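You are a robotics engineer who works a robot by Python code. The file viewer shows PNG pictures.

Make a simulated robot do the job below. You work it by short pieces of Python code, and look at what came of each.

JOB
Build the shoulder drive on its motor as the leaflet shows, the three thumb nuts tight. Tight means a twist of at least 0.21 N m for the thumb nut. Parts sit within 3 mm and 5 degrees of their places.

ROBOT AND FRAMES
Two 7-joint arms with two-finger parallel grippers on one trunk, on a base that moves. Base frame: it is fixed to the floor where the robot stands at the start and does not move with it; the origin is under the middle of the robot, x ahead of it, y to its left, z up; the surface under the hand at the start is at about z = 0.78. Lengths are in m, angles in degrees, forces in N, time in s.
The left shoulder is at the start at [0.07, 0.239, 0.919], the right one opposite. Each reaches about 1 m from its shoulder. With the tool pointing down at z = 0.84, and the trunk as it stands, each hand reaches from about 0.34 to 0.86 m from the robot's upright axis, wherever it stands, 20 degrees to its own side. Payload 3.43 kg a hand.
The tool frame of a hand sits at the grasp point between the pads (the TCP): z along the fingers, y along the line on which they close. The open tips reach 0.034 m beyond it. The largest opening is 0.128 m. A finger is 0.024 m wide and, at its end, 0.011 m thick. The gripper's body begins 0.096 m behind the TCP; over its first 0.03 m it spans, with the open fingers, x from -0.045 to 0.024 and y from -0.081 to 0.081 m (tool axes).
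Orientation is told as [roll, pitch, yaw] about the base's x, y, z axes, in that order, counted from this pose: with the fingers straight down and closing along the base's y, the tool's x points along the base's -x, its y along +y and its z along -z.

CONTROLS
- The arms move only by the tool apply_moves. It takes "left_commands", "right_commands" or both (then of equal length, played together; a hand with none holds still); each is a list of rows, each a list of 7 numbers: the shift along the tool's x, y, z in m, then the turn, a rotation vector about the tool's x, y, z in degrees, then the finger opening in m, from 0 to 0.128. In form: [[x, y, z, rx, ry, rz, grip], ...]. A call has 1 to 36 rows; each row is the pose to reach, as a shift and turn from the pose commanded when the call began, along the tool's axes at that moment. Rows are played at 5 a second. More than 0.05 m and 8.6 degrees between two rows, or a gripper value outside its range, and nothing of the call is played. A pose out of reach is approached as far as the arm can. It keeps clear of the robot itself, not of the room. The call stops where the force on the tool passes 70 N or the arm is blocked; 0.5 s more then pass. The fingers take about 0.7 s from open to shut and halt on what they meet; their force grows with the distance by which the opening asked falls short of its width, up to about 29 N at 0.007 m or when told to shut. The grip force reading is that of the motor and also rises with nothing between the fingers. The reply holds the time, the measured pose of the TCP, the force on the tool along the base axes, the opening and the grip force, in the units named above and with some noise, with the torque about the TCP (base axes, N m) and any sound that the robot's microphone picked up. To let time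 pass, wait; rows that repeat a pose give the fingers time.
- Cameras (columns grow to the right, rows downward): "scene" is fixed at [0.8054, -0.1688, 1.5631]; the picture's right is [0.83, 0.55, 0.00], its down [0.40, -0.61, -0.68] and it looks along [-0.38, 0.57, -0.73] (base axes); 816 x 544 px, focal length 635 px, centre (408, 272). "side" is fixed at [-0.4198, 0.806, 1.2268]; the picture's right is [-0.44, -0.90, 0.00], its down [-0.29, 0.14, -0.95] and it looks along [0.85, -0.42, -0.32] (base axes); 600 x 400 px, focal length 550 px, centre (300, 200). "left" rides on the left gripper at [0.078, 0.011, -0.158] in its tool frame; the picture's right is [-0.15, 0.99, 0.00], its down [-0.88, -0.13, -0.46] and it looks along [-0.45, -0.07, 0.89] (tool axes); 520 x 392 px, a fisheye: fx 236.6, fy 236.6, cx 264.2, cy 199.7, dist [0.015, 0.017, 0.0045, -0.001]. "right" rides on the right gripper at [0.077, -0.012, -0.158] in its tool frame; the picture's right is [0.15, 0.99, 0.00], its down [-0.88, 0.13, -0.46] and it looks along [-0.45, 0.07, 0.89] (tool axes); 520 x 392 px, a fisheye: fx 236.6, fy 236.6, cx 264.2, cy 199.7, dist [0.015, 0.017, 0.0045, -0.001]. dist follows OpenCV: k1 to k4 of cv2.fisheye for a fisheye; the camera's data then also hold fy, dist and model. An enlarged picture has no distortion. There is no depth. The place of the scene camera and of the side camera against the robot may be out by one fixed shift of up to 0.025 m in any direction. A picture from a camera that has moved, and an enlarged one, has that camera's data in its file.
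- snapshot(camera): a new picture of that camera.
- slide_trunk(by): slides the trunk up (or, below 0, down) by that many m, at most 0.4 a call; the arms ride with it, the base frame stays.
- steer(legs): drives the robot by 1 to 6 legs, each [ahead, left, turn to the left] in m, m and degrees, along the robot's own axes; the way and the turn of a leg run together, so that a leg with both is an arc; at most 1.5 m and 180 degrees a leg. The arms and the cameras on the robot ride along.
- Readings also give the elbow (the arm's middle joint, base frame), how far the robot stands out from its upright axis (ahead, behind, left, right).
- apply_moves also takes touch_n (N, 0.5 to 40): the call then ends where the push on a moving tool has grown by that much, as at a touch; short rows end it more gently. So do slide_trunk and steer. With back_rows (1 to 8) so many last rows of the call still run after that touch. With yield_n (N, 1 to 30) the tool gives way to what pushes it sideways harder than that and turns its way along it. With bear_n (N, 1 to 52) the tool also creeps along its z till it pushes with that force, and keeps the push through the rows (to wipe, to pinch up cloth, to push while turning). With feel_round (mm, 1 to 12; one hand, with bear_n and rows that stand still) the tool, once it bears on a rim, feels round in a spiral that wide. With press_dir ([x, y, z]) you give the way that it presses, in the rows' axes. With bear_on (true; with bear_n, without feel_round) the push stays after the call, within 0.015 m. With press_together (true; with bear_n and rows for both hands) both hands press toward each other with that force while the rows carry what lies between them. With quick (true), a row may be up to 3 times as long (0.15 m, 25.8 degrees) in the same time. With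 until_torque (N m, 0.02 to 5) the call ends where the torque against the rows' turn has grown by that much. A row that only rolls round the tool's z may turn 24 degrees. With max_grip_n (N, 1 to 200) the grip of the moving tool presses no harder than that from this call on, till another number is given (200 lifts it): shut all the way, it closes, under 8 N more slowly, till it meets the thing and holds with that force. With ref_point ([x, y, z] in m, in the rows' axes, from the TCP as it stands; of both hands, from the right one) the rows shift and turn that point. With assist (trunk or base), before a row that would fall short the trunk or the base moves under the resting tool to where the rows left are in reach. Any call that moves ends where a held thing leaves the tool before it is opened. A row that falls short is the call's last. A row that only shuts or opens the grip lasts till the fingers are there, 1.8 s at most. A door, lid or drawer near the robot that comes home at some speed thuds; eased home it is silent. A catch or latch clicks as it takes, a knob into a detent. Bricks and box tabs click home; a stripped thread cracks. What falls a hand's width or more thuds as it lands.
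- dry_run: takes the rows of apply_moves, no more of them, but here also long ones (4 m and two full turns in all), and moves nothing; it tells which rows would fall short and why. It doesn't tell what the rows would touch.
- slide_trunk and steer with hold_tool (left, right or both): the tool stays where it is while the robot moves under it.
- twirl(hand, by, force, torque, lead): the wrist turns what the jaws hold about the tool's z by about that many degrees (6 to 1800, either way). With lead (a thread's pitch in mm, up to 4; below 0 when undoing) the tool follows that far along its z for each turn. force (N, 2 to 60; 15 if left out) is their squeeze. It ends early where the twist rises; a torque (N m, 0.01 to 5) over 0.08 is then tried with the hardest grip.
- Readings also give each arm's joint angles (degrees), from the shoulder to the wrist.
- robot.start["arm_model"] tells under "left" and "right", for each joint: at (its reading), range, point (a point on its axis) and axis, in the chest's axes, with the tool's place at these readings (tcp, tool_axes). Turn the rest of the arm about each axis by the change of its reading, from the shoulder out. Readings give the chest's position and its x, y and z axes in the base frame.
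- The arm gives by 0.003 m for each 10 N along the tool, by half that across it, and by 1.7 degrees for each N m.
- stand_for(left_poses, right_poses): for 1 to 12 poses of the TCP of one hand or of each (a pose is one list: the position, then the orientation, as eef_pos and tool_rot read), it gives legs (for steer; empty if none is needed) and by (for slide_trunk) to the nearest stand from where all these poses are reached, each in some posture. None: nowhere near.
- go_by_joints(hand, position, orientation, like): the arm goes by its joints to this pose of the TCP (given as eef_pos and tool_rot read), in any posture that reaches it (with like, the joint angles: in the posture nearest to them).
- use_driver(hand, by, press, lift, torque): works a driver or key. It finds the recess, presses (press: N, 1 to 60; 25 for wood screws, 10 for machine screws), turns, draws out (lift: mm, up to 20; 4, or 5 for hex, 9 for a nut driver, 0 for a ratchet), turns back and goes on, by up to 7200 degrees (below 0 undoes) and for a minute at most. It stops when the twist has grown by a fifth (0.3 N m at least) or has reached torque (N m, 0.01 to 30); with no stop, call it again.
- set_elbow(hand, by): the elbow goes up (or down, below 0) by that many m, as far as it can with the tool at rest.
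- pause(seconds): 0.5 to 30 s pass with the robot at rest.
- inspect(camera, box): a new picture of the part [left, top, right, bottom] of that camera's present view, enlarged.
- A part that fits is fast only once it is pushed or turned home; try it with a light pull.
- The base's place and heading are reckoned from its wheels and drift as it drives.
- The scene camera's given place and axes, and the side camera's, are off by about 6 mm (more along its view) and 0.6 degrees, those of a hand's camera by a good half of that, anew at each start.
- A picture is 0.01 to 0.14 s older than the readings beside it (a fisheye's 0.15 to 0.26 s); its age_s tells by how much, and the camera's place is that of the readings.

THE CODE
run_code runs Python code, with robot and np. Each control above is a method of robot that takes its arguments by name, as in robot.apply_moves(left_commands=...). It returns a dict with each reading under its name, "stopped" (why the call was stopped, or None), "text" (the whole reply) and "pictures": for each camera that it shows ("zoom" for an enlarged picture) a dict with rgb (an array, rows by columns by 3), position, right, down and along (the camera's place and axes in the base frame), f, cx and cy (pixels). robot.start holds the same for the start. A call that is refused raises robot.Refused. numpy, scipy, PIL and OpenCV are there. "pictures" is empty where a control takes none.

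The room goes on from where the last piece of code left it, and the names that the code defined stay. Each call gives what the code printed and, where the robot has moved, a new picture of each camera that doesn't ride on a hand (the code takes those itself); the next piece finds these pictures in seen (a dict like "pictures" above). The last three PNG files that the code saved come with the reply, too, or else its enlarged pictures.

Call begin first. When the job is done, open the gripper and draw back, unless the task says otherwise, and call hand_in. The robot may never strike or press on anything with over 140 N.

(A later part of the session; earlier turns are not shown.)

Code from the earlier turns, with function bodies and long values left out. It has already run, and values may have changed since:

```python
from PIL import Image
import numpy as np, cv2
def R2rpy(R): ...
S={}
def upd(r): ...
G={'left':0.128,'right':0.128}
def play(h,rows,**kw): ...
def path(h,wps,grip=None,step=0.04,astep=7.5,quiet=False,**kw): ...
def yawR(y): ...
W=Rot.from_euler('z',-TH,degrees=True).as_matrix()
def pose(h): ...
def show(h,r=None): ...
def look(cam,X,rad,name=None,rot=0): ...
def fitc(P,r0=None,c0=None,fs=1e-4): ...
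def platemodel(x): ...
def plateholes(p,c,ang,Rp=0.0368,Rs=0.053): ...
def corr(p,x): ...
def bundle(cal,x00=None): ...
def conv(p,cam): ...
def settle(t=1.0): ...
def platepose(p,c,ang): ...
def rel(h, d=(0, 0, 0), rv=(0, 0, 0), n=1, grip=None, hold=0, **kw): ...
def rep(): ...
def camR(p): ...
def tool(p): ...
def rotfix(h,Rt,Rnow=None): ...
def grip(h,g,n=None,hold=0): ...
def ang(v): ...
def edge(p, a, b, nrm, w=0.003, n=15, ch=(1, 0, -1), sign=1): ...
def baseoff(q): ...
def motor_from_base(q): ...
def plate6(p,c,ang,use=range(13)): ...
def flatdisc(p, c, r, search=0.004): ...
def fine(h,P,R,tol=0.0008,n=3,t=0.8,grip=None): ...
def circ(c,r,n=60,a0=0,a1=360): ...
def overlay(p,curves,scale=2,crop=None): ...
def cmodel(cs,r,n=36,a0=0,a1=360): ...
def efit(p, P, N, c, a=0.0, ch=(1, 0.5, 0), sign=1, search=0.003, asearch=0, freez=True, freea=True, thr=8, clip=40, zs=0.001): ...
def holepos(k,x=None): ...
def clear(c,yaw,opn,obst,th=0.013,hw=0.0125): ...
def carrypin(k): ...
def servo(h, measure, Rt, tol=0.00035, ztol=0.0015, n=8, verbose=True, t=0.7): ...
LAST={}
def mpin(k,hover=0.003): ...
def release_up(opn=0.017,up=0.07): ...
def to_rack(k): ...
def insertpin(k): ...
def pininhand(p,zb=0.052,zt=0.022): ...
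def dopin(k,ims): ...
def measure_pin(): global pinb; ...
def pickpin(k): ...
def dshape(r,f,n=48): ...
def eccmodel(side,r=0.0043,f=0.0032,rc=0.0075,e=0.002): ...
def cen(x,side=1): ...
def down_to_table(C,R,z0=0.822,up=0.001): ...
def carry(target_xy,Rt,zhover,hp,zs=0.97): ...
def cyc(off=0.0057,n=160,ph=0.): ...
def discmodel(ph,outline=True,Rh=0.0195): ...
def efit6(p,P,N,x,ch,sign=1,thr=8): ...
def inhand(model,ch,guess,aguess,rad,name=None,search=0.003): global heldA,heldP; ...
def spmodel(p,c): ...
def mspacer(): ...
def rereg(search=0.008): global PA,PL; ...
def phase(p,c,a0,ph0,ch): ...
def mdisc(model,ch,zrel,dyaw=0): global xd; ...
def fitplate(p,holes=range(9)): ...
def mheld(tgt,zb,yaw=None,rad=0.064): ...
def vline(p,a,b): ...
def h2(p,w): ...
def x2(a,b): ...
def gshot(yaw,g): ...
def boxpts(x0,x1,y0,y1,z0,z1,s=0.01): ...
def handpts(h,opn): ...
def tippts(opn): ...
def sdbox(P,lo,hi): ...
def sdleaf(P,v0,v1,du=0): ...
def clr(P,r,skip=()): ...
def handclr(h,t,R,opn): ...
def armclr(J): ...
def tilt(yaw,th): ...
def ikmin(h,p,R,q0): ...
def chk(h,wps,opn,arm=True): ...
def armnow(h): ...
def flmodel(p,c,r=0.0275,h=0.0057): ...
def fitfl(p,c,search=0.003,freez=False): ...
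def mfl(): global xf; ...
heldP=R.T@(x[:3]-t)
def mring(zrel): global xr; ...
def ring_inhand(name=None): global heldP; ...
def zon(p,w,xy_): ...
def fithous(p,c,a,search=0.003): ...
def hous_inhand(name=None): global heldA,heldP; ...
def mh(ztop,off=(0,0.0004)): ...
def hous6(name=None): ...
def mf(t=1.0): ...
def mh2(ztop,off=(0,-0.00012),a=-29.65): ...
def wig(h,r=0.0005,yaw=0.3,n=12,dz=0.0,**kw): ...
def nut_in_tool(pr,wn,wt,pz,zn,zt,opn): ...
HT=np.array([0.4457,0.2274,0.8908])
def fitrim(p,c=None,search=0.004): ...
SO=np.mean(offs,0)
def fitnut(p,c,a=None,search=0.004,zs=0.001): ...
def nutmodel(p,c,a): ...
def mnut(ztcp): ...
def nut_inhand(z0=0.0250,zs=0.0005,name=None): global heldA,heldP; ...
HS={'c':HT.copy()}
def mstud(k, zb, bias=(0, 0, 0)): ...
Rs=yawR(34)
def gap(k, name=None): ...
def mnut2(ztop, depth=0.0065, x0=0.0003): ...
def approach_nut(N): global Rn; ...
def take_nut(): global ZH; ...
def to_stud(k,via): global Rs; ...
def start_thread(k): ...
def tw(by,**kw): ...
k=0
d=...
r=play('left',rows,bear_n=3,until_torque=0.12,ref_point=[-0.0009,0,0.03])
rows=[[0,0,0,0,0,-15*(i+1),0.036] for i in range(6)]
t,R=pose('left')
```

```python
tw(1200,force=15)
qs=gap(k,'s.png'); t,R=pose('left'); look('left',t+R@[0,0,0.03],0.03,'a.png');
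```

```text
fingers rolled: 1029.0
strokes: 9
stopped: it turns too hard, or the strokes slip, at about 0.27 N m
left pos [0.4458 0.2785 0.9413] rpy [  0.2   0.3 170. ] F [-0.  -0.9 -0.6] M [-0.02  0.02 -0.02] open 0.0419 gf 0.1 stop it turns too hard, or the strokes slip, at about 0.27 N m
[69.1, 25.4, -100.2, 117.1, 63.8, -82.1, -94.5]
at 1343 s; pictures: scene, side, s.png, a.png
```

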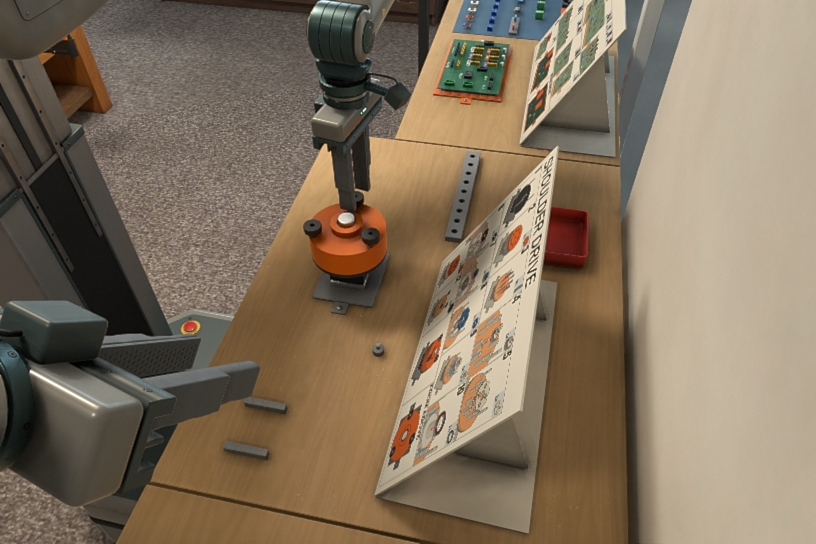

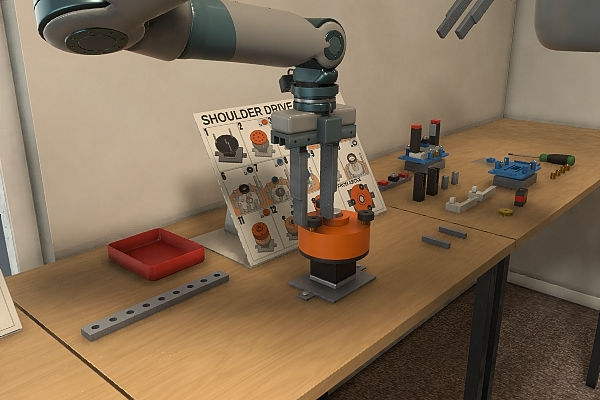

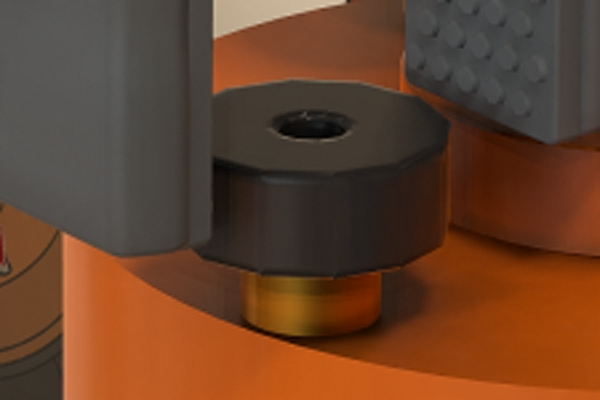

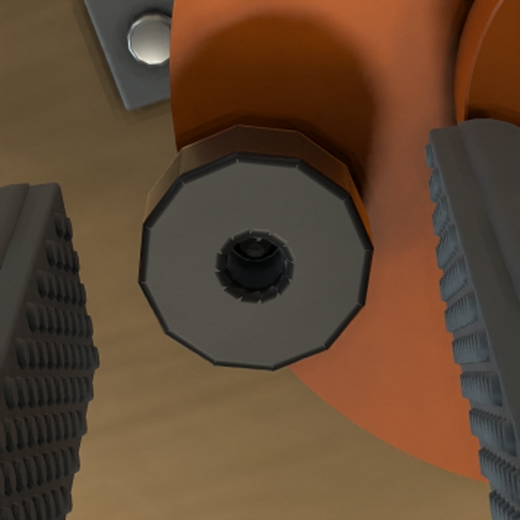

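```python
def nutang(k):
    t,R=pose('left'); c=HS['c']+[SO[k][0],SO[k][1],0.020]; p=look('left',c,0.026); x,n,e,X=fitnut(p,c,search=0.004,zs=0.001); t,R=tool(p); LAST.update(p=p,X=X,x=x)
    return x[3],n,R2rpy(R)[2]
def mz(n=5):
    v=[];F=[]
    for i in range(n):
        r=upd(robot.pause(seconds=0.5)); v.append(r['left_moment'][2]); F.append(W@np.array(r['left_mean force']))
    return float(np.mean(v)),np.mean(F,0)
def set_on(k,psi0):
    # hand is above the nuts, open; go to the flats nearest to psi0
    P=HS['c']+[SO[k][0],SO[k][1],0.020+0.0343-0.0085]
    path('left',[(P+[0,0,0.025],yawR(psi0))],astep=8); settle(0.6)
    a,n,y=nutang(k); psi=psi0+((a-psi0+15)%30-15); print('flats',a,n,'psi',psi); assert n>40
    path('left',[(P+[0,0,0.012],yawR(psi))],step=0.01); settle(0.6)
    servo('left',mnut2(0.020,-0.003),yawR(psi),tol=0.001,ztol=0.002,n=4,verbose=False)
    r=rel('left',[0,0,-0.011],n=4,touch_n=4); assert not r['stopped']; settle(0.6)
    print(servo('left',mnut2(0.020,0.0082),yawR(psi),tol=0.0005,ztol=0.001,n=8,verbose=False)); show('left')
def tighten(k,goal=0.30,step=4,nmax=14):
    m0,F0=mz(6); print('open: Mz',round(m0,3),F0.round(1))
    grip('left',0.0,8,hold=2); grip('left',0.0,200,hold=1); m,F=mz(3); a,n,y=nutang(k); print('shut: Mz',round(m-m0,3),F.round(1),'nut',round(a%30,1),n,'yaw',round(y,1))
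    for i in range(nmax):
        r=play('left',[[0,0,0,0,0,step*(j+1)/3,0.0] for j in range(3)]); m,F=mz(4); a,n,y=nutang(k)
        print('  Mz',round(m-m0,3),F.round(1),'nut',round(a%30,1),n,'yaw',round(y,1),'lag',round((a-y+15)%30-15,1),'open',S['left_opening'],r['stopped'],[l for l in r['text'].split('\n') if 'sound' in l or 'hear' in l])
        if abs(m-m0)>=goal or r['stopped']: break
    return m-m0
G['left']=0.042
rel('left',[0,0,0.025],n=2); t,R=pose('left'); path('left',[(t,yawR(-130))],astep=8)
set_on(0,-65)
gap(0,'s.png')
tighten(0,goal=0.29,step=3,nmax=8); Image.fromarray(overlay(LAST['p'],[LAST['X']],1)).save('a.png')
```

```text
left pos [0.4467 0.2803 0.9668] rpy [  -0.2    0.2 -129.8] F [-0.2  0.5  0.1] M [ 0.03  0.03 -0.01] open 0.0419 gf 0.0 stop None
left pos [0.4457 0.2766 0.9626] rpy [  0.1  -0.3 -65.3] F [0.2 0.3 0.2] M [ 0.03 -0.06 -0.01] open 0.0419 gf 0.1 stop None
flats 35.47766971491913 78 psi -54.52233028508087
left pos [0.447  0.2798 0.9498] rpy [ -0.2   0.  -54.2] F [ 0.6  0.2 -0.1] M [-0.02  0.03  0.01] open 0.0419 gf 0.1 stop None
(True, array([ 0.0001,  0.0001, -0.0005]))
left pos [0.4444 0.2796 0.939 ] rpy [ -0.1  -0.2 -54.3] F [0.1 0.1 0.2] M [-0.01  0.04  0.03] open 0.0419 gf 0.0 stop None
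open: Mz -0.017 [-0.1  0.   0.1]
left pos [0.4446 0.2793 0.9386] rpy [  0.    0.2 -54.3] F [1.1 0.7 0.5] M [-0.02 -0.02 -0.02] open 0.0275 gf 8.2 stop None
left pos [0.4446 0.2793 0.9386] rpy [  0.    0.2 -54.3] F [ 1.1 -0.1 -0.3] M [-0.03 -0.01 -0.01] open 0.0269 gf 27.3 stop None
shut: Mz 0.0 [ 0.8  0.9 -0. ] nut 5.4 83 yaw -54.3
  Mz 0.107 [ 0.9  0.8 -0. ] nut 2.8 77 yaw -57.0 lag -0.2 open 0.0269 None []
  Mz 0.107 [1.  0.8 0.1] nut 0.0 79 yaw -60.0 lag -0.0 open 0.0269 None []
  Mz 0.104 [1.  0.6 2.6] nut 27.2 75 yaw -62.9 lag 0.1 open 0.0269 None []
  Mz 0.127 [ 0.9  0.9 -0.1] nut 24.4 79 yaw -66.0 lag 0.5 open 0.0269 None []
  Mz 0.117 [ 1.7 -2.1  0.1] nut 21.8 78 yaw -69.0 lag 0.8 open 0.0269 None []
  Mz 0.097 [ 0.7  0.8 -0.2] nut 19.2 76 yaw -72.0 lag 1.2 open 0.0269 None []
  Mz 0.112 [ 0.9  0.3 -0.2] nut 18.0 72 yaw -74.9 lag 3.0 open 0.0269 None []
  Mz 0.112 [1.  1.  0.2] nut 16.6 72 yaw -78.0 lag 4.5 open 0.0268 None []
at 1383 s; pictures: scene, side, s.png, a.png
```

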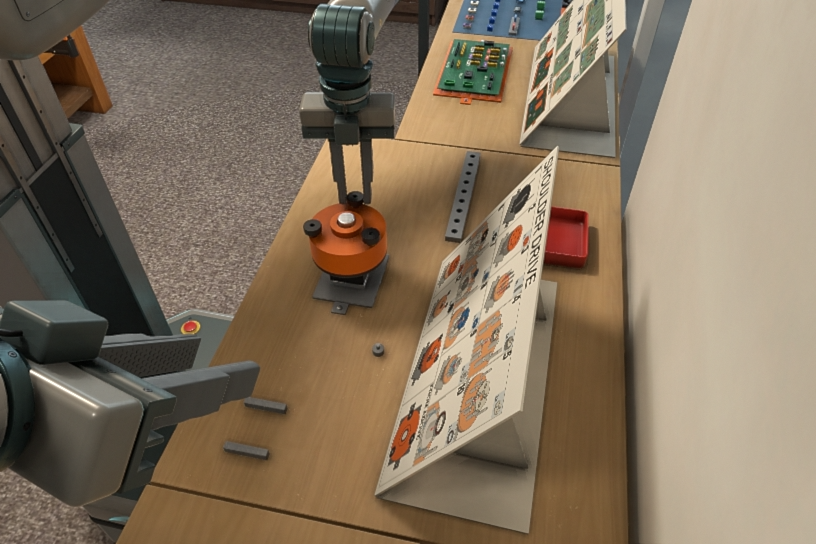

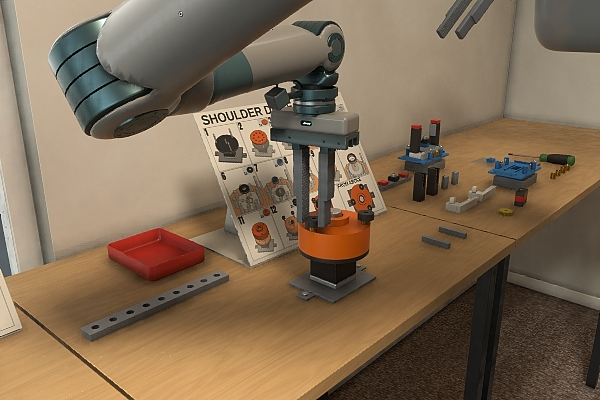

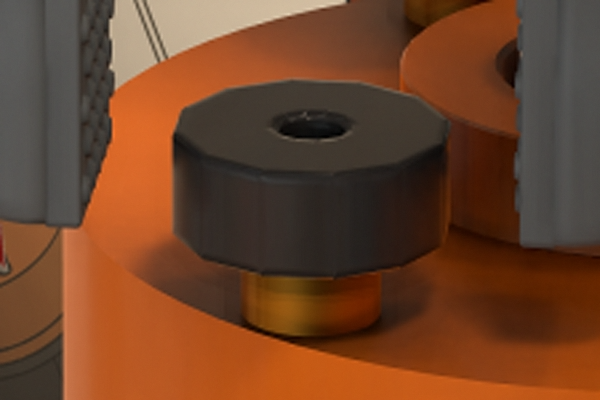

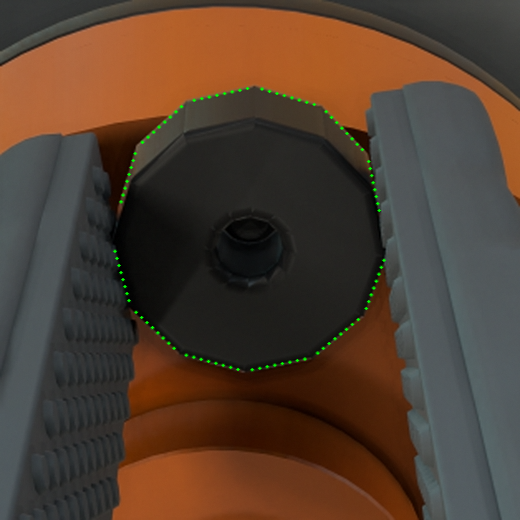

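```python
def square(k,add=0):
    grip('left',0.038); a,n,y=nutang(k); dy=(a-y+15)%30-15+add
    nr=max(1,int(abs(dy)/8)+1); play('left',[[0,0,0,0,0,-dy*(j+1)/nr,0.038] for j in range(nr)]); settle(0.6)
    a,n,y=nutang(k); print('square: nut',round(a%30,1),n,'yaw',round(y,1),'lag',round((a-y+15)%30-15,1)); return a
def probe(k,tq,deg=24,rate=2.0):
    grip('left',0.0,8,hold=1); grip('left',0.0,200,hold=1); a0,n,y0=nutang(k)
    r=play('left',[[0,0,0,0,0,rate*(j+1),0.0] for j in range(int(deg/rate))],until_torque=tq); m=r['left_moment'][2]
    a,n,y=nutang(k); print('probe',tq,'->',r['stopped'],'| Mz now',m,'hand turned',round(y0-y,1),'nut turned',round((y0-y)-((a-y+15)%30-15)+((a0-y0+15)%30-15),1),'yaw',round(y,1),n)
    print([l for l in r['text'].split('\n') if not l.startswith(('left_','right_','chest','trunk','robot','stands','clock'))])
    return r
square(0)
r=probe(0,0.22); print(mz(2))
Image.fromarray(overlay(LAST['p'],[LAST['X']],1)).save('a.png')
```

```text
left pos [0.445  0.2789 0.939 ] rpy [ -0.2   0.2 -78.4] F [ 0.4 -0.1 -0.9] M [-0.01  0.    0.  ] open 0.0381 gf 0.1 stop None
square: nut 16.9 79 yaw -73.3 lag 0.2
left pos [0.4454 0.2789 0.9386] rpy [  0.    0.3 -73.3] F [2.5 1.5 0.8] M [-0.02 -0.1  -0.01] open 0.0275 gf 4.7 stop None
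left pos [0.4454 0.279  0.9386] rpy [ -0.    0.2 -73.4] F [ 2.3  1.5 -0.2] M [-0.1  -0.04  0.05] open 0.0267 gf 27.9 stop None
probe 0.22 -> stopped in row 3 (left hand): the torque grew by the amount asked; the commanded pose is now the measured one | Mz now -0.18 hand turned 0.8 nut turned -0.1 yaw -74.1 74
["left joints allow a turn about the tool's z of: [200.0, -170.0]", 'stopped in row 3 (left hand): the torque grew by the amount asked; the commanded pose is now the measured one']
(-0.06, array([0.7443, 1.1861, 0.01  ]))
at 1389 s; pictures: scene, side, a.png
```

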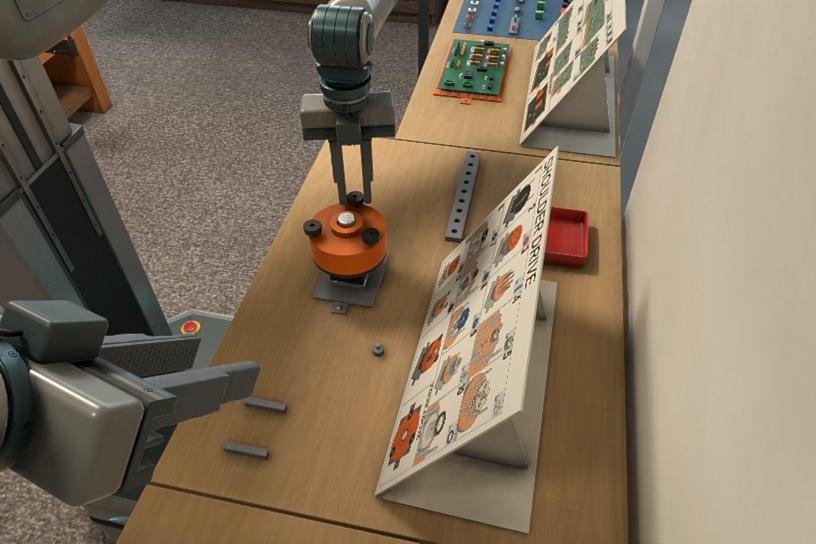

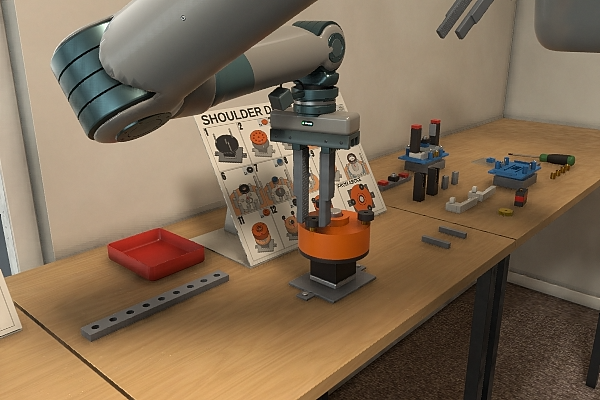

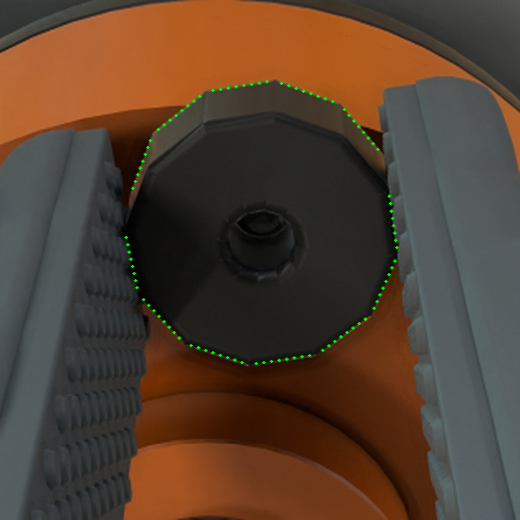

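```python
for tq in (0.30,0.35):
    square(0); r=probe(0,tq)
Image.fromarray(overlay(LAST['p'],[LAST['X']],1)).save('a.png')
```

```text
left pos [0.4449 0.2785 0.939 ] rpy [ -0.1   0.3 -73.9] F [ 0.3 -0.1 -0.2] M [ 0.01 -0.01 -0.01] open 0.0378 gf 0.0 stop None
square: nut 17.6 77 yaw -72.3 lag -0.2
left pos [0.4475 0.2784 0.938 ] rpy [ -0.1   0.1 -72.5] F [-1.3 -2.9 -0.1] M [-0.04  0.09 -0.01] open 0.0274 gf 7.9 stop None
left pos [0.4475 0.2784 0.938 ] rpy [ -0.1   0.  -72.5] F [-2.1 -2.9  0.4] M [-0.01 -0.13 -0.01] open 0.0268 gf 28.6 stop None
probe 0.3 -> stopped in row 12 (left hand): the torque grew by the amount asked; the commanded pose is now the measured one | Mz now -0.2 hand turned 19.6 nut turned 5.0 yaw -92.0 67
["left joints allow a turn about the tool's z of: [190.0, -190.0]", 'stopped in row 12 (left hand): the torque grew by the amount asked; the commanded pose is now the measured one']
left pos [0.4455 0.2789 0.9384] rpy [ -0.2   0.2 -91.4] F [ 0.4 -0.3  0.8] M [-0.02  0.02  0.05] open 0.0384 gf 0.1 stop None
square: nut 12.9 79 yaw -77.3 lag 0.2
left pos [0.4467 0.2789 0.9377] rpy [  0.    0.1 -77.5] F [ 0.6  0.3 -0.1] M [0.03 0.04 0.02] open 0.0275 gf 7.3 stop None
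left pos [0.4468 0.2789 0.9377] rpy [  0.    0.2 -77.5] F [ 0.3  0.5 -0.2] M [-0.03 -0.06  0.01] open 0.027 gf 27.5 stop None
probe 0.35 -> None | Mz now 0.18 hand turned 23.6 nut turned 38.4 yaw -100.9 77
["left joints allow a turn about the tool's z of: [180.0, -200.0]"]
at 1406 s; pictures: scene, side, a.png
```

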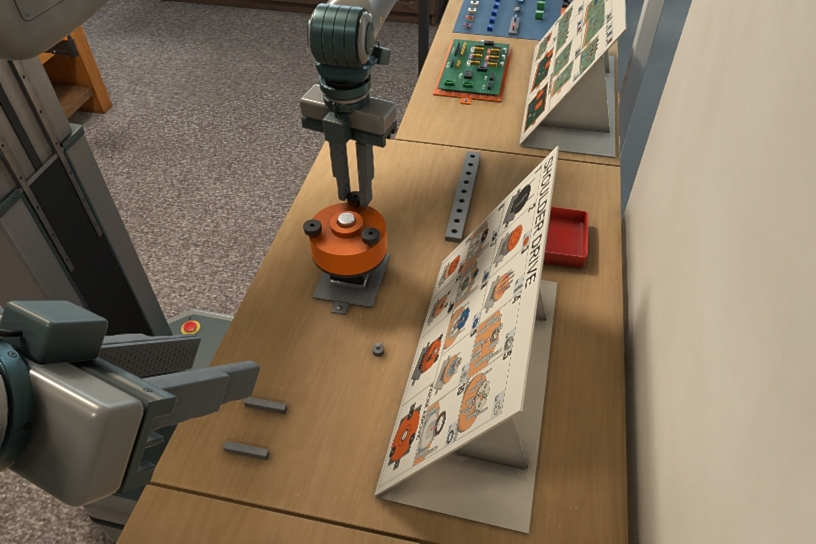

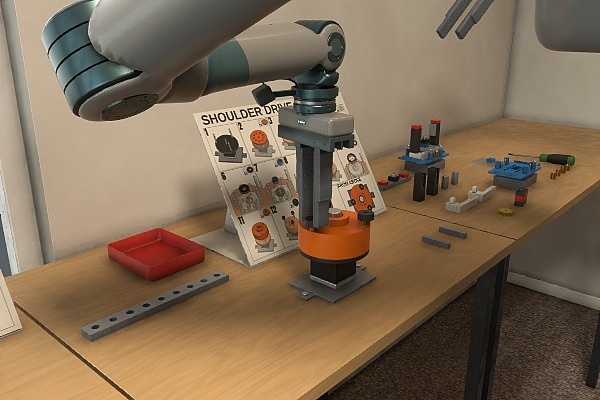

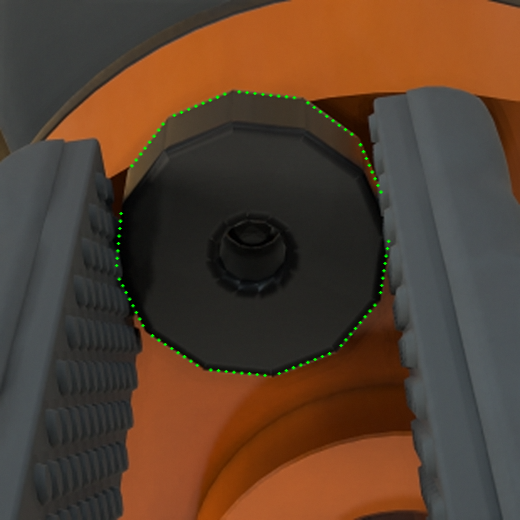

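```python
def strokes(k,n=6,deg=7,psimin=None,stop=0.7):
    tot=0
    for i in range(n):
        grip_q(0.038); a,nn,y=nutang(k); dy=(a-y+15)%30-15
        if psimin is not None and y+dy-deg<psimin: dy+=30
        nr=max(1,int(abs(dy)/8)+1); play('left',[[0,0,0,0,0,-dy*(j+1)/nr,0.038] for j in range(nr)]); settle(0.5)
        if i%2==0: servo('left',mnut2(0.020,0.0088),yawR(y+dy),tol=0.0007,ztol=0.0012,n=4,verbose=False)
        a0,n0,y0=nutang(k)
        grip_q(0.0,8,1); grip_q(0.0,200,1)
        r=play('left',[[0,0,0,0,0,deg*(j+1)/4,0.0] for j in range(4)]); m=r['left_moment'][2]
        grip_q(0.038); a1,n1,y1=nutang(k); adv=-((a1-a0+15)%30-15); tot+=adv
        print('stroke',i,'yaw',round(y0,1),'lag0',round((a0-y0+15)%30-15,1),'nut advanced',round(adv,1),'Mz after',m,n0,n1,r['stopped'],[l for l in r['text'].split('\n') if not l.startswith(('left','right','chest','trunk','robot','stands','clock'))])
        if adv<stop: break
    return tot
def grip_q(g,n=None,hold=0):
    kw={} if n is None else {'max_grip_n':n}
    return play('left',[[0,0,0,0,0,0,float(g)]]*(1+hold),**kw)
print(strokes(0,n=7,psimin=-120)); gap(0,'s.png');
```

```text
stroke 0 yaw -85.5 lag0 -0.0 nut advanced 0.9 Mz after 0.24 78 78 None []
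stroke 1 yaw -87.0 lag0 0.4 nut advanced 1.2 Mz after 0.17 80 79 None []
stroke 2 yaw -88.2 lag0 0.4 nut advanced 1.7 Mz after 0.25 79 83 None []
stroke 3 yaw -89.0 lag0 0.0 nut advanced 1.8 Mz after 0.26 80 82 None []
stroke 4 yaw -90.6 lag0 0.2 nut advanced 1.4 Mz after 0.14 81 81 None []
stroke 5 yaw -92.6 lag0 0.7 nut advanced 1.5 Mz after 0.23 81 82 None []
stroke 6 yaw -93.4 lag0 0.4 nut advanced 1.6 Mz after 0.28 82 82 None []
10.111638504861382
at 1446 s; pictures: scene, side, s.png
```

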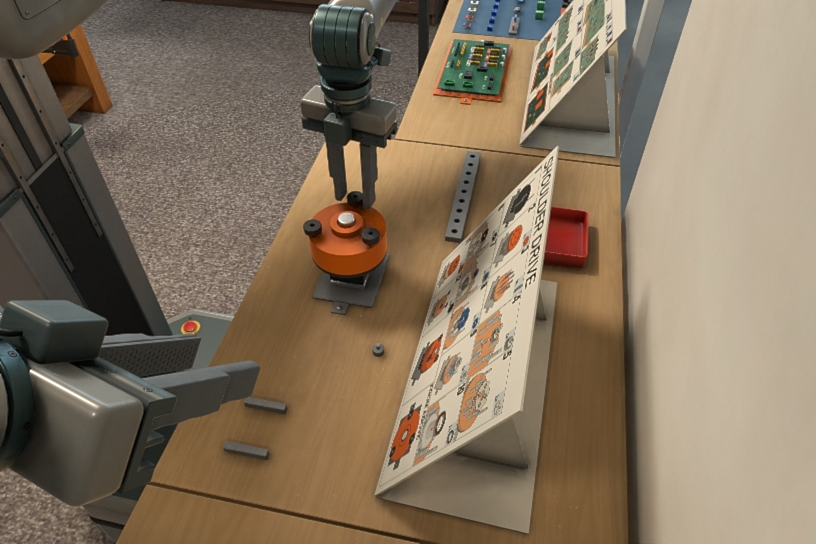

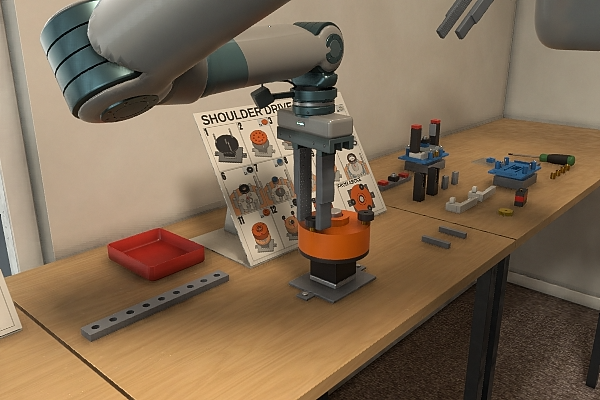

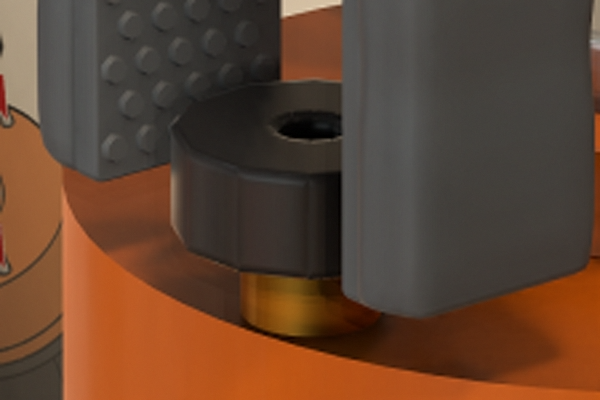

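```python
grip_q(0.042); rel('left',[0,0,0.028],n=2)
set_on(2,5)
print(strokes(2,n=8,deg=12,psimin=-65,stop=4.0)); gap(2,'s.png');
```

```text
left pos [0.4912 0.1993 0.9619] rpy [-0.2  0.   4.8] F [0.9 0.1 0.2] M [ 0.01  0.04 -0.03] open 0.0416 gf 0.1 stop None
flats -8.736348446587204 89 psi -8.736348446587204
left pos [0.4911 0.2013 0.9493] rpy [ 0.1  0.4 -8.8] F [ 0.5  0.9 -0.6] M [0.02 0.02 0.  ] open 0.0416 gf 0.1 stop None
(False, array([ 0.    , -0.0007,  0.    ]))
left pos [0.4459 0.2803 0.9379] rpy [ 0.2  0.  -8.8] F [-1.1  0.2  3.1] M [-0.07  0.05 -0.05] open 0.0416 gf 0.0 stop None
stroke 0 yaw -9.1 lag0 -0.8 nut advanced 10.9 Mz after 0.26 16 21 None []
stroke 1 yaw -20.0 lag0 0.5 nut advanced 12.8 Mz after 0.37 22 28 None []
stroke 2 yaw -40.5 lag0 1.8 nut advanced 0.2 Mz after 0.37 56 41 None []
23.96869331726291
at 1489 s; pictures: scene, side, s.png
```

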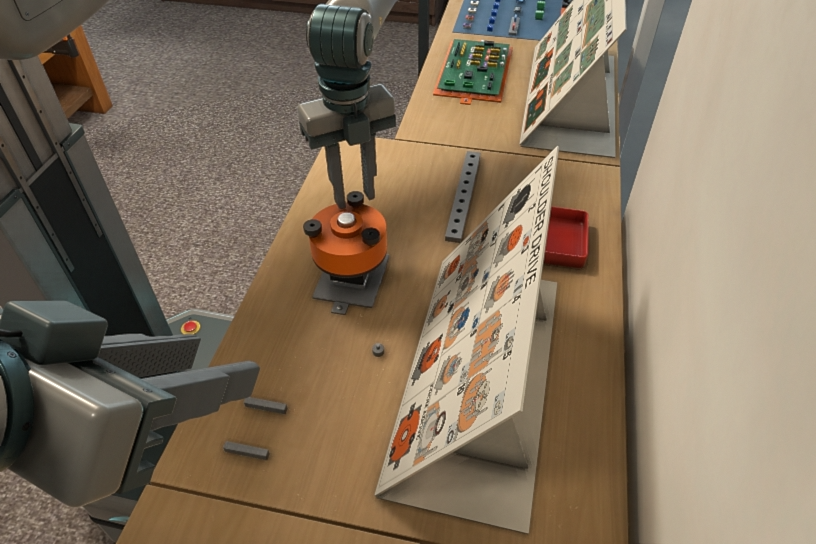

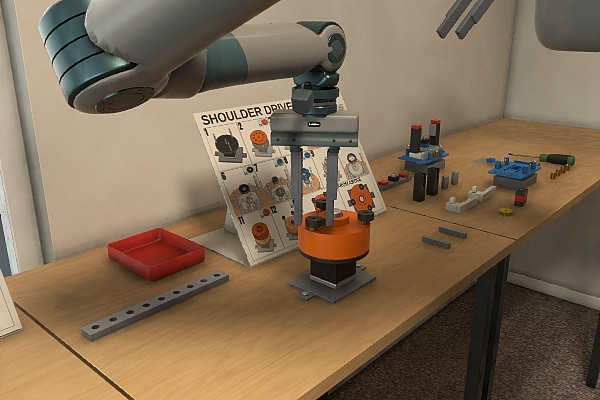

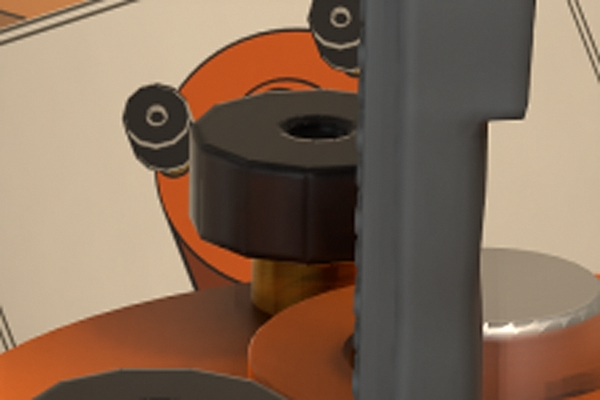

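```python
show('left'); grip_q(0.042); r=rel('left',[0,0,0.035],n=4); settle(0.5); show('left')
def mnut2(kk,ztop,depth=0.0065,x0=0.0003):
    def f():
        p=look('left',HS['c'],0.07); c,n,e,X=fitrim(p,HS['c'],0.004); t,R=tool(p); assert n>45,n
        top=c+[SO[kk][0],SO[kk][1],ztop]; B=t+R@[x0,0,0.0343-depth]; LAST.update(p=p,c=c,X=X,n=n,t=t,R=R)
        assert np.linalg.norm((top-B)[:2])<0.006,top-B
        return top-B,R,None
    return f
def set_on(k,psi0):
    P=HS['c']+[SO[k][0],SO[k][1],0.020+0.0343-0.0085]
    path('left',[(P+[0,0,0.028],yawR(psi0))],astep=8); settle(0.6)
    a,n,y=nutang(k); psi=psi0+((a-psi0+15)%30-15); print('flats',a,n,'psi',psi); assert n>40
    path('left',[(P+[0,0,0.012],yawR(psi))],step=0.01); settle(0.6)
    servo('left',mnut2(k,0.020,-0.003),yawR(psi),tol=0.001,ztol=0.002,n=4,verbose=False)
    r=rel('left',[0,0,-0.011],n=4,touch_n=4); assert not r['stopped']; settle(0.6)
    print(servo('left',mnut2(k,0.020,0.0082),yawR(psi),tol=0.0005,ztol=0.001,n=8,verbose=False)); show('left')
def strokes(k,n=6,deg=7,psimin=None,stop=0.7):
    tot=0
    for i in range(n):
        grip_q(0.038); a,nn,y=nutang(k); assert nn>50; dy=(a-y+15)%30-15
        if psimin is not None and y+dy-deg<psimin: dy+=30
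        nr=max(1,int(abs(dy)/8)+1); play('left',[[0,0,0,0,0,-dy*(j+1)/nr,0.038] for j in range(nr)]); settle(0.5)
        if i%2==0: servo('left',mnut2(k,0.020,0.0085),yawR(y+dy),tol=0.0007,ztol=0.0012,n=4,verbose=False)
        a0,n0,y0=nutang(k)
        grip_q(0.0,8,1); grip_q(0.0,200,1)
        r=play('left',[[0,0,0,0,0,deg*(j+1)/4,0.0] for j in range(4)]); m=r['left_moment'][2]; F=W@np.array(r['left_wrist_force'])
        grip_q(0.038); a1,n1,y1=nutang(k); adv=-((a1-a0+15)%30-15); tot+=adv
        print('stroke',i,'yaw',round(y0,1),'lag0',round((a0-y0+15)%30-15,1),'nut advanced',round(adv,1),'Mz after',m,F.round(1),n0,n1,r['stopped'],[l for l in r['text'].split('\n') if not l.startswith(('left','right','chest','trunk','robot','stands','clock'))])
        if adv<stop: break
    return tot
path('left',[([0.47,0.227,1.0],yawR(0))]); settle(0.6)
p=look('left',HS['c'],0.075,'a.png'); c,n,e,X=fitrim(p,HS['c'],0.004); print(c,n,[nutang(i) for i in range(3)])
look('side',HT+[0,0,-0.005],0.06,'s.png');
```

```text
left pos [0.4448 0.2793 0.9369] rpy [  0.1   0.2 -52.3] F [-0.2  0.8  1.3] M [-0.    0.02  0.  ] open 0.0378 gf 0.0 stop None
left pos [0.4448 0.2777 0.9718] rpy [ -0.1  -0.2 -52.2] F [ 0.2 -0.9  0.6] M [-0.01 -0.03 -0.02] open 0.0415 gf 0.0 stop None
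left pos [0.4692 0.2294 0.9991] rpy [ 0.3 -0.4 -0.1] F [ 0.1 -0.1  0.9] M [-0.01  0.01 -0.03] open 0.0415 gf 0.0 stop None
[0.4466 0.2259 0.8915] 184 [(np.float64(13.693525952151974), 79, np.float64(-0.11096423906429277)), (np.float64(9.811860692289317), 68, np.float64(-0.11096423906429277)), (np.float64(20.764601516713224), 59, np.float64(-0.11096423906429277))]
at 1494 s; pictures: scene, side, a.png, s.png
```

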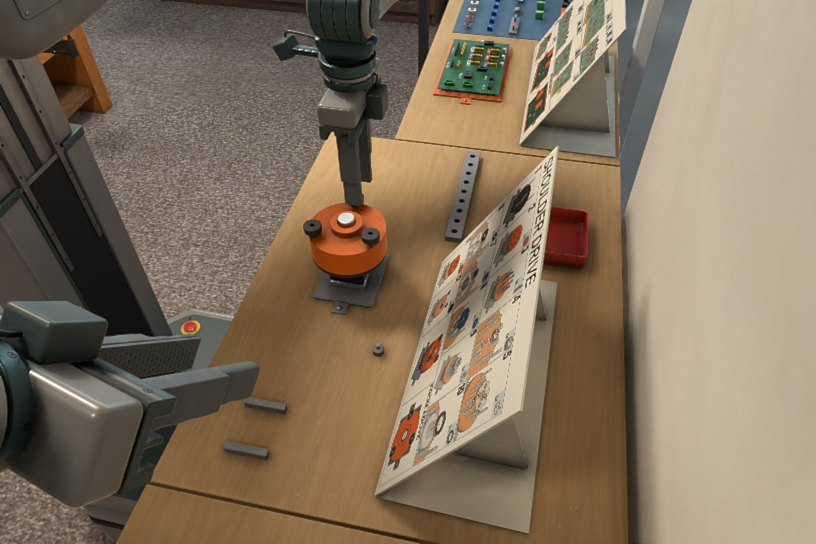

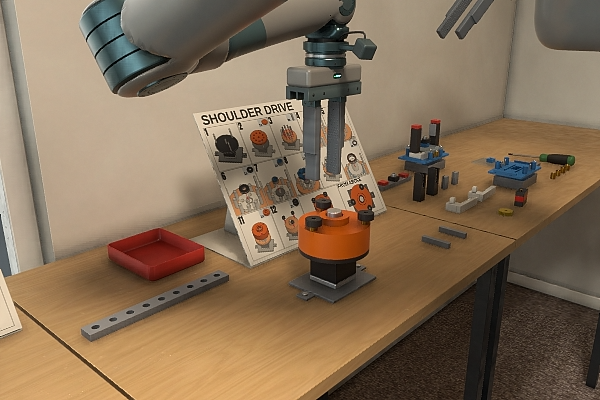

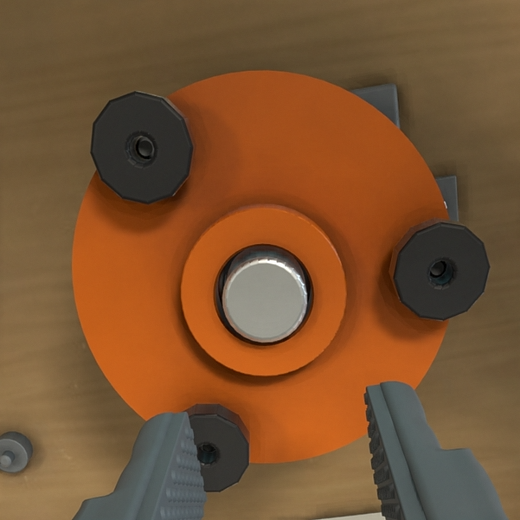

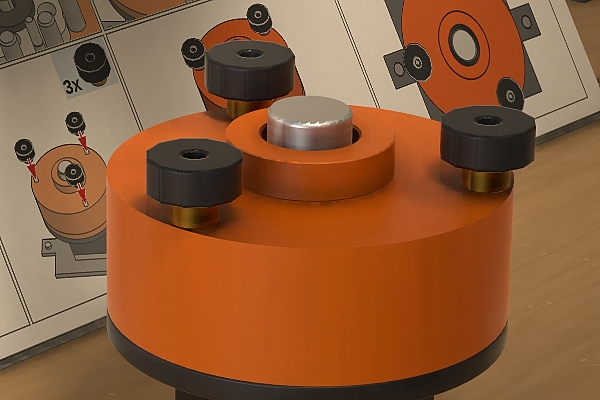

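```python
set_on(2,5)
print(strokes(2,n=7,deg=12,psimin=-65,stop=4.0)); gap(2,'s.png');
```

```text
left pos [0.4919 0.2006 0.9656] rpy [0.1 0.2 4.9] F [0.3 0.6 0.4] M [-0.03  0.01 -0.01] open 0.0415 gf 0.2 stop None
flats -8.400670162294587 88 psi -8.400670162294587
left pos [0.4915 0.1989 0.9497] rpy [ 0.1  0.2 -8.3] F [ 0.2 -0.3 -0.8] M [-0.02  0.02  0.01] open 0.0415 gf 0.1 stop None
(True, array([0.0001, 0.0001, 0.0006]))
left pos [0.4916 0.2016 0.9369] rpy [ 0.   0.2 -8.3] F [0.2 0.  1. ] M [ 0.01  0.02 -0.04] open 0.0415 gf 0.1 stop None
stroke 0 yaw -8.2 lag0 -0.1 nut advanced 11.9 Mz after 0.17 [0.6 1.4 0.5] 87 89 None []
stroke 1 yaw -19.8 lag0 -0.3 nut advanced 11.6 Mz after 0.18 [0.2 0.  0.3] 90 86 None []
stroke 2 yaw -32.2 lag0 0.2 nut advanced 11.4 Mz after 0.22 [ 3.1  1.9 -0.7] 89 82 None []
stroke 3 yaw -43.2 lag0 -0.1 nut advanced 11.8 Mz after 0.25 [0.8 0.7 0.8] 90 85 None []
stroke 4 yaw -24.6 lag0 -0.4 nut advanced 9.6 Mz after 0.2 [1.4 0.4 0.3] 88 82 None []
stroke 5 yaw -35.0 lag0 0.2 nut advanced 9.5 Mz after 0.14 [-0.3  1.3 -0.4] 90 85 None []
stroke 6 yaw -44.4 lag0 0.2 nut advanced 8.9 Mz after 0.23 [ 0.4  0.7 -0.1] 85 84 None []
74.64700809782775
at 1538 s; pictures: scene, side, s.png
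```

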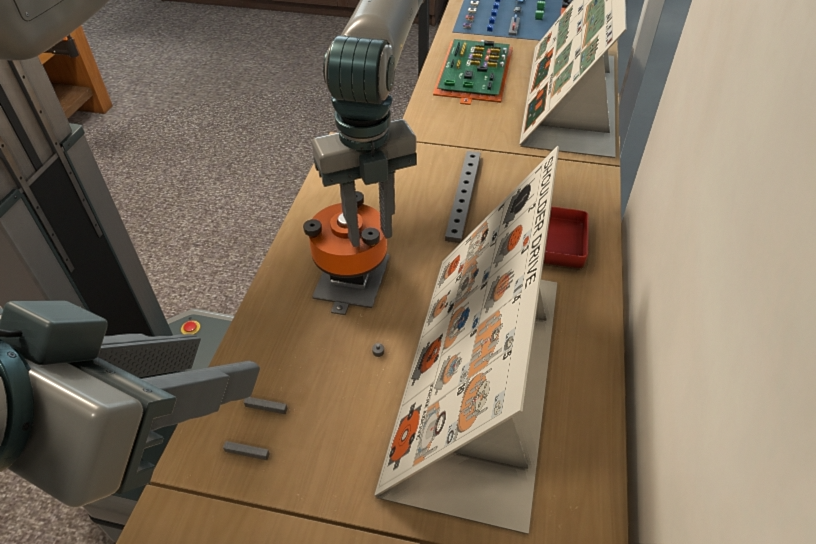

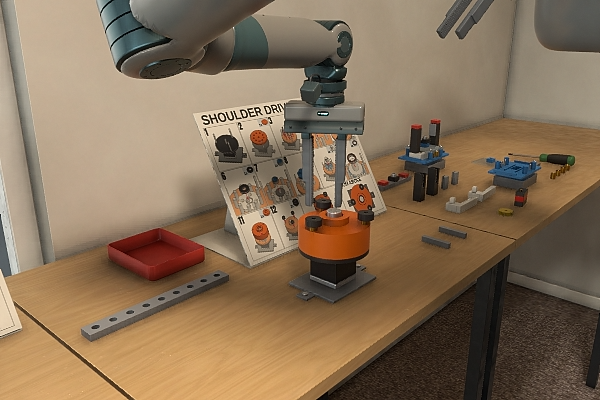

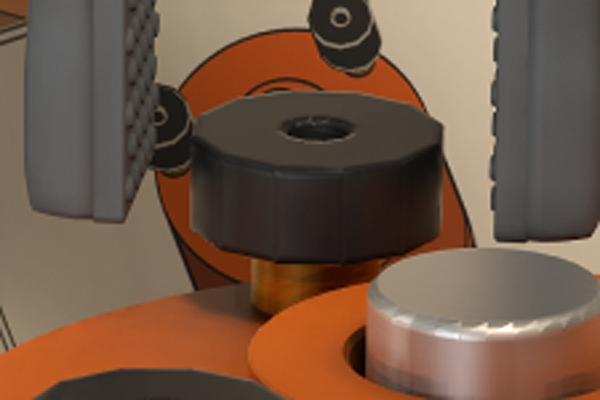

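```python
print(strokes(2,n=8,deg=12,psimin=-65,stop=4.5)); gap(2,'s.png');
```

```text
stroke 0 yaw -52.5 lag0 -0.3 nut advanced 7.8 Mz after 0.32 [ 0.5  0.8 -1. ] 82 84 None []
stroke 1 yaw -30.3 lag0 -0.0 nut advanced 1.3 Mz after 0.23 [-1.2 -1.5  0.7] 88 82 None []
9.13400053295415
at 1549 s; pictures: scene, side, s.png
```

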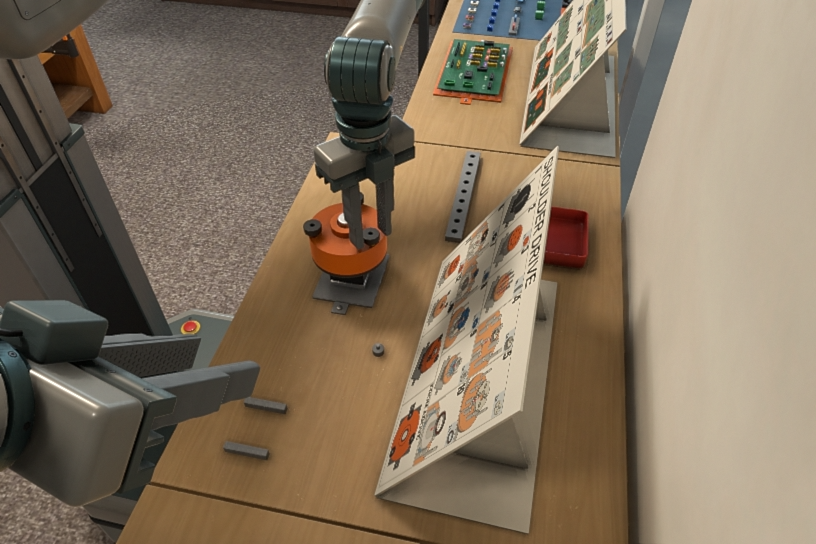

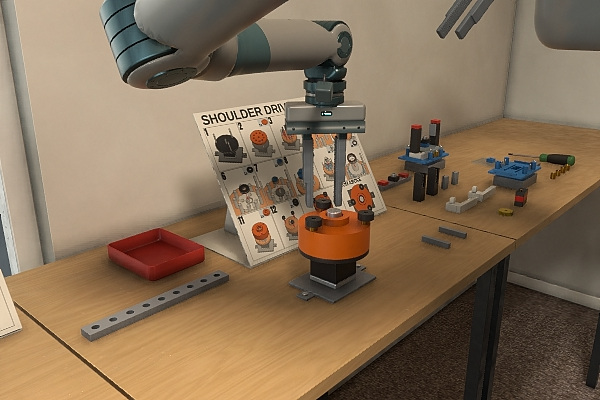

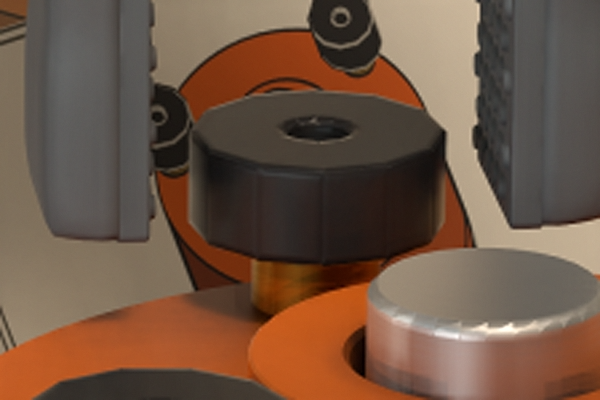

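```python
print(strokes(2,n=3,deg=10,psimin=-65,stop=-5))
square(2); probe(2,0.24,deg=10)
grip_q(0.042); rel('left',[0,0,0.03],n=2)
set_on(1,42)
print(strokes(1,n=7,deg=12,psimin=-8,stop=3.0)); gap(1,'s.png');
```

```text
stroke 0 yaw -32.0 lag0 0.5 nut advanced 1.6 Mz after 0.2 [-0.1 -0.4  2.9] 91 84 None []
stroke 1 yaw -32.5 lag0 -0.3 nut advanced 1.3 Mz after 0.15 [1.5 0.9 0.4] 90 80 None []
stroke 2 yaw -33.8 lag0 -0.2 nut advanced 1.2 Mz after 0.13 [-0.2 -1.1  0.4] 86 82 None []
4.095604719514419
left pos [0.4909 0.2021 0.9379] rpy [  0.1   0.  -43.9] F [-0.3  0.6 -0.2] M [-0.02  0.02 -0.01] open 0.0377 gf 0.0 stop None
square: nut 24.9 91 yaw -35.2 lag 0.0
left pos [0.4906 0.2008 0.9372] rpy [ -0.2   0.1 -34.7] F [-1.  -0.3  0. ] M [-0.05  0.04 -0.02] open 0.0276 gf 5.6 stop None
left pos [0.4906 0.2008 0.9372] rpy [ -0.2   0.1 -34.7] F [0.2 0.5 3.1] M [-0.01 -0.04 -0.03] open 0.0268 gf 27.1 stop None
probe 0.24 -> stopped in row 3 (left hand): the torque grew by the amount asked; the commanded pose is now the measured one | Mz now -0.2 hand turned 1.1 nut turned -0.5 yaw -35.9 86
["left joints allow a turn about the tool's z of: [230.0, -140.0]", 'stopped in row 3 (left hand): the torque grew by the amount asked; the commanded pose is now the measured one']
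left pos [0.4016 0.1991 0.966 ] rpy [ 0.  0. 42.] F [-0.2  0.1 -0.6] M [-0.03 -0.02  0.  ] open 0.0416 gf 0.0 stop None
flats 9.678362450199135 85 psi 39.67836245019913
left pos [0.401  0.199  0.9476] rpy [ 0.2  0.  39.9] F [ 0.4 -0.9  0.2] M [-0.02  0.01  0.  ] open 0.0416 gf 0.1 stop None
(True, array([-0.0005, -0.0001,  0.0008]))
left pos [0.4008 0.2005 0.9365] rpy [ 0.2  0.  39.9] F [ 1.7  0.6 -0.5] M [-0.02  0.02 -0.01] open 0.0416 gf 0.0 stop None
stroke 0 yaw 39.4 lag0 0.1 nut advanced 11.8 Mz after 0.22 [0.4 1.2 0.3] 83 85 None []
stroke 1 yaw 28.2 lag0 -0.2 nut advanced 11.7 Mz after 0.29 [-0.4  1.4 -0.1] 80 83 None []
stroke 2 yaw 16.1 lag0 -0.0 nut advanced 11.0 Mz after 0.28 [-0.4  2.1  3.5] 82 85 None []
stroke 3 yaw 4.5 lag0 0.4 nut advanced 11.3 Mz after 0.35 [-0.2  3.   0.8] 83 88 None []
stroke 4 yaw 23.8 lag0 0.1 nut advanced 6.6 Mz after 0.35 [-0.1  0.9  4.2] 78 87 None []
stroke 5 yaw 17.0 lag0 -0.0 nut advanced 6.1 Mz after 0.34 [-1.3  2.8 -0.5] 82 86 None []
stroke 6 yaw 11.6 lag0 -0.4 nut advanced 5.0 Mz after 0.31 [0.4 0.9 0.4] 83 80 None []
63.612203862987265
at 1623 s; pictures: scene, side, s.png
```

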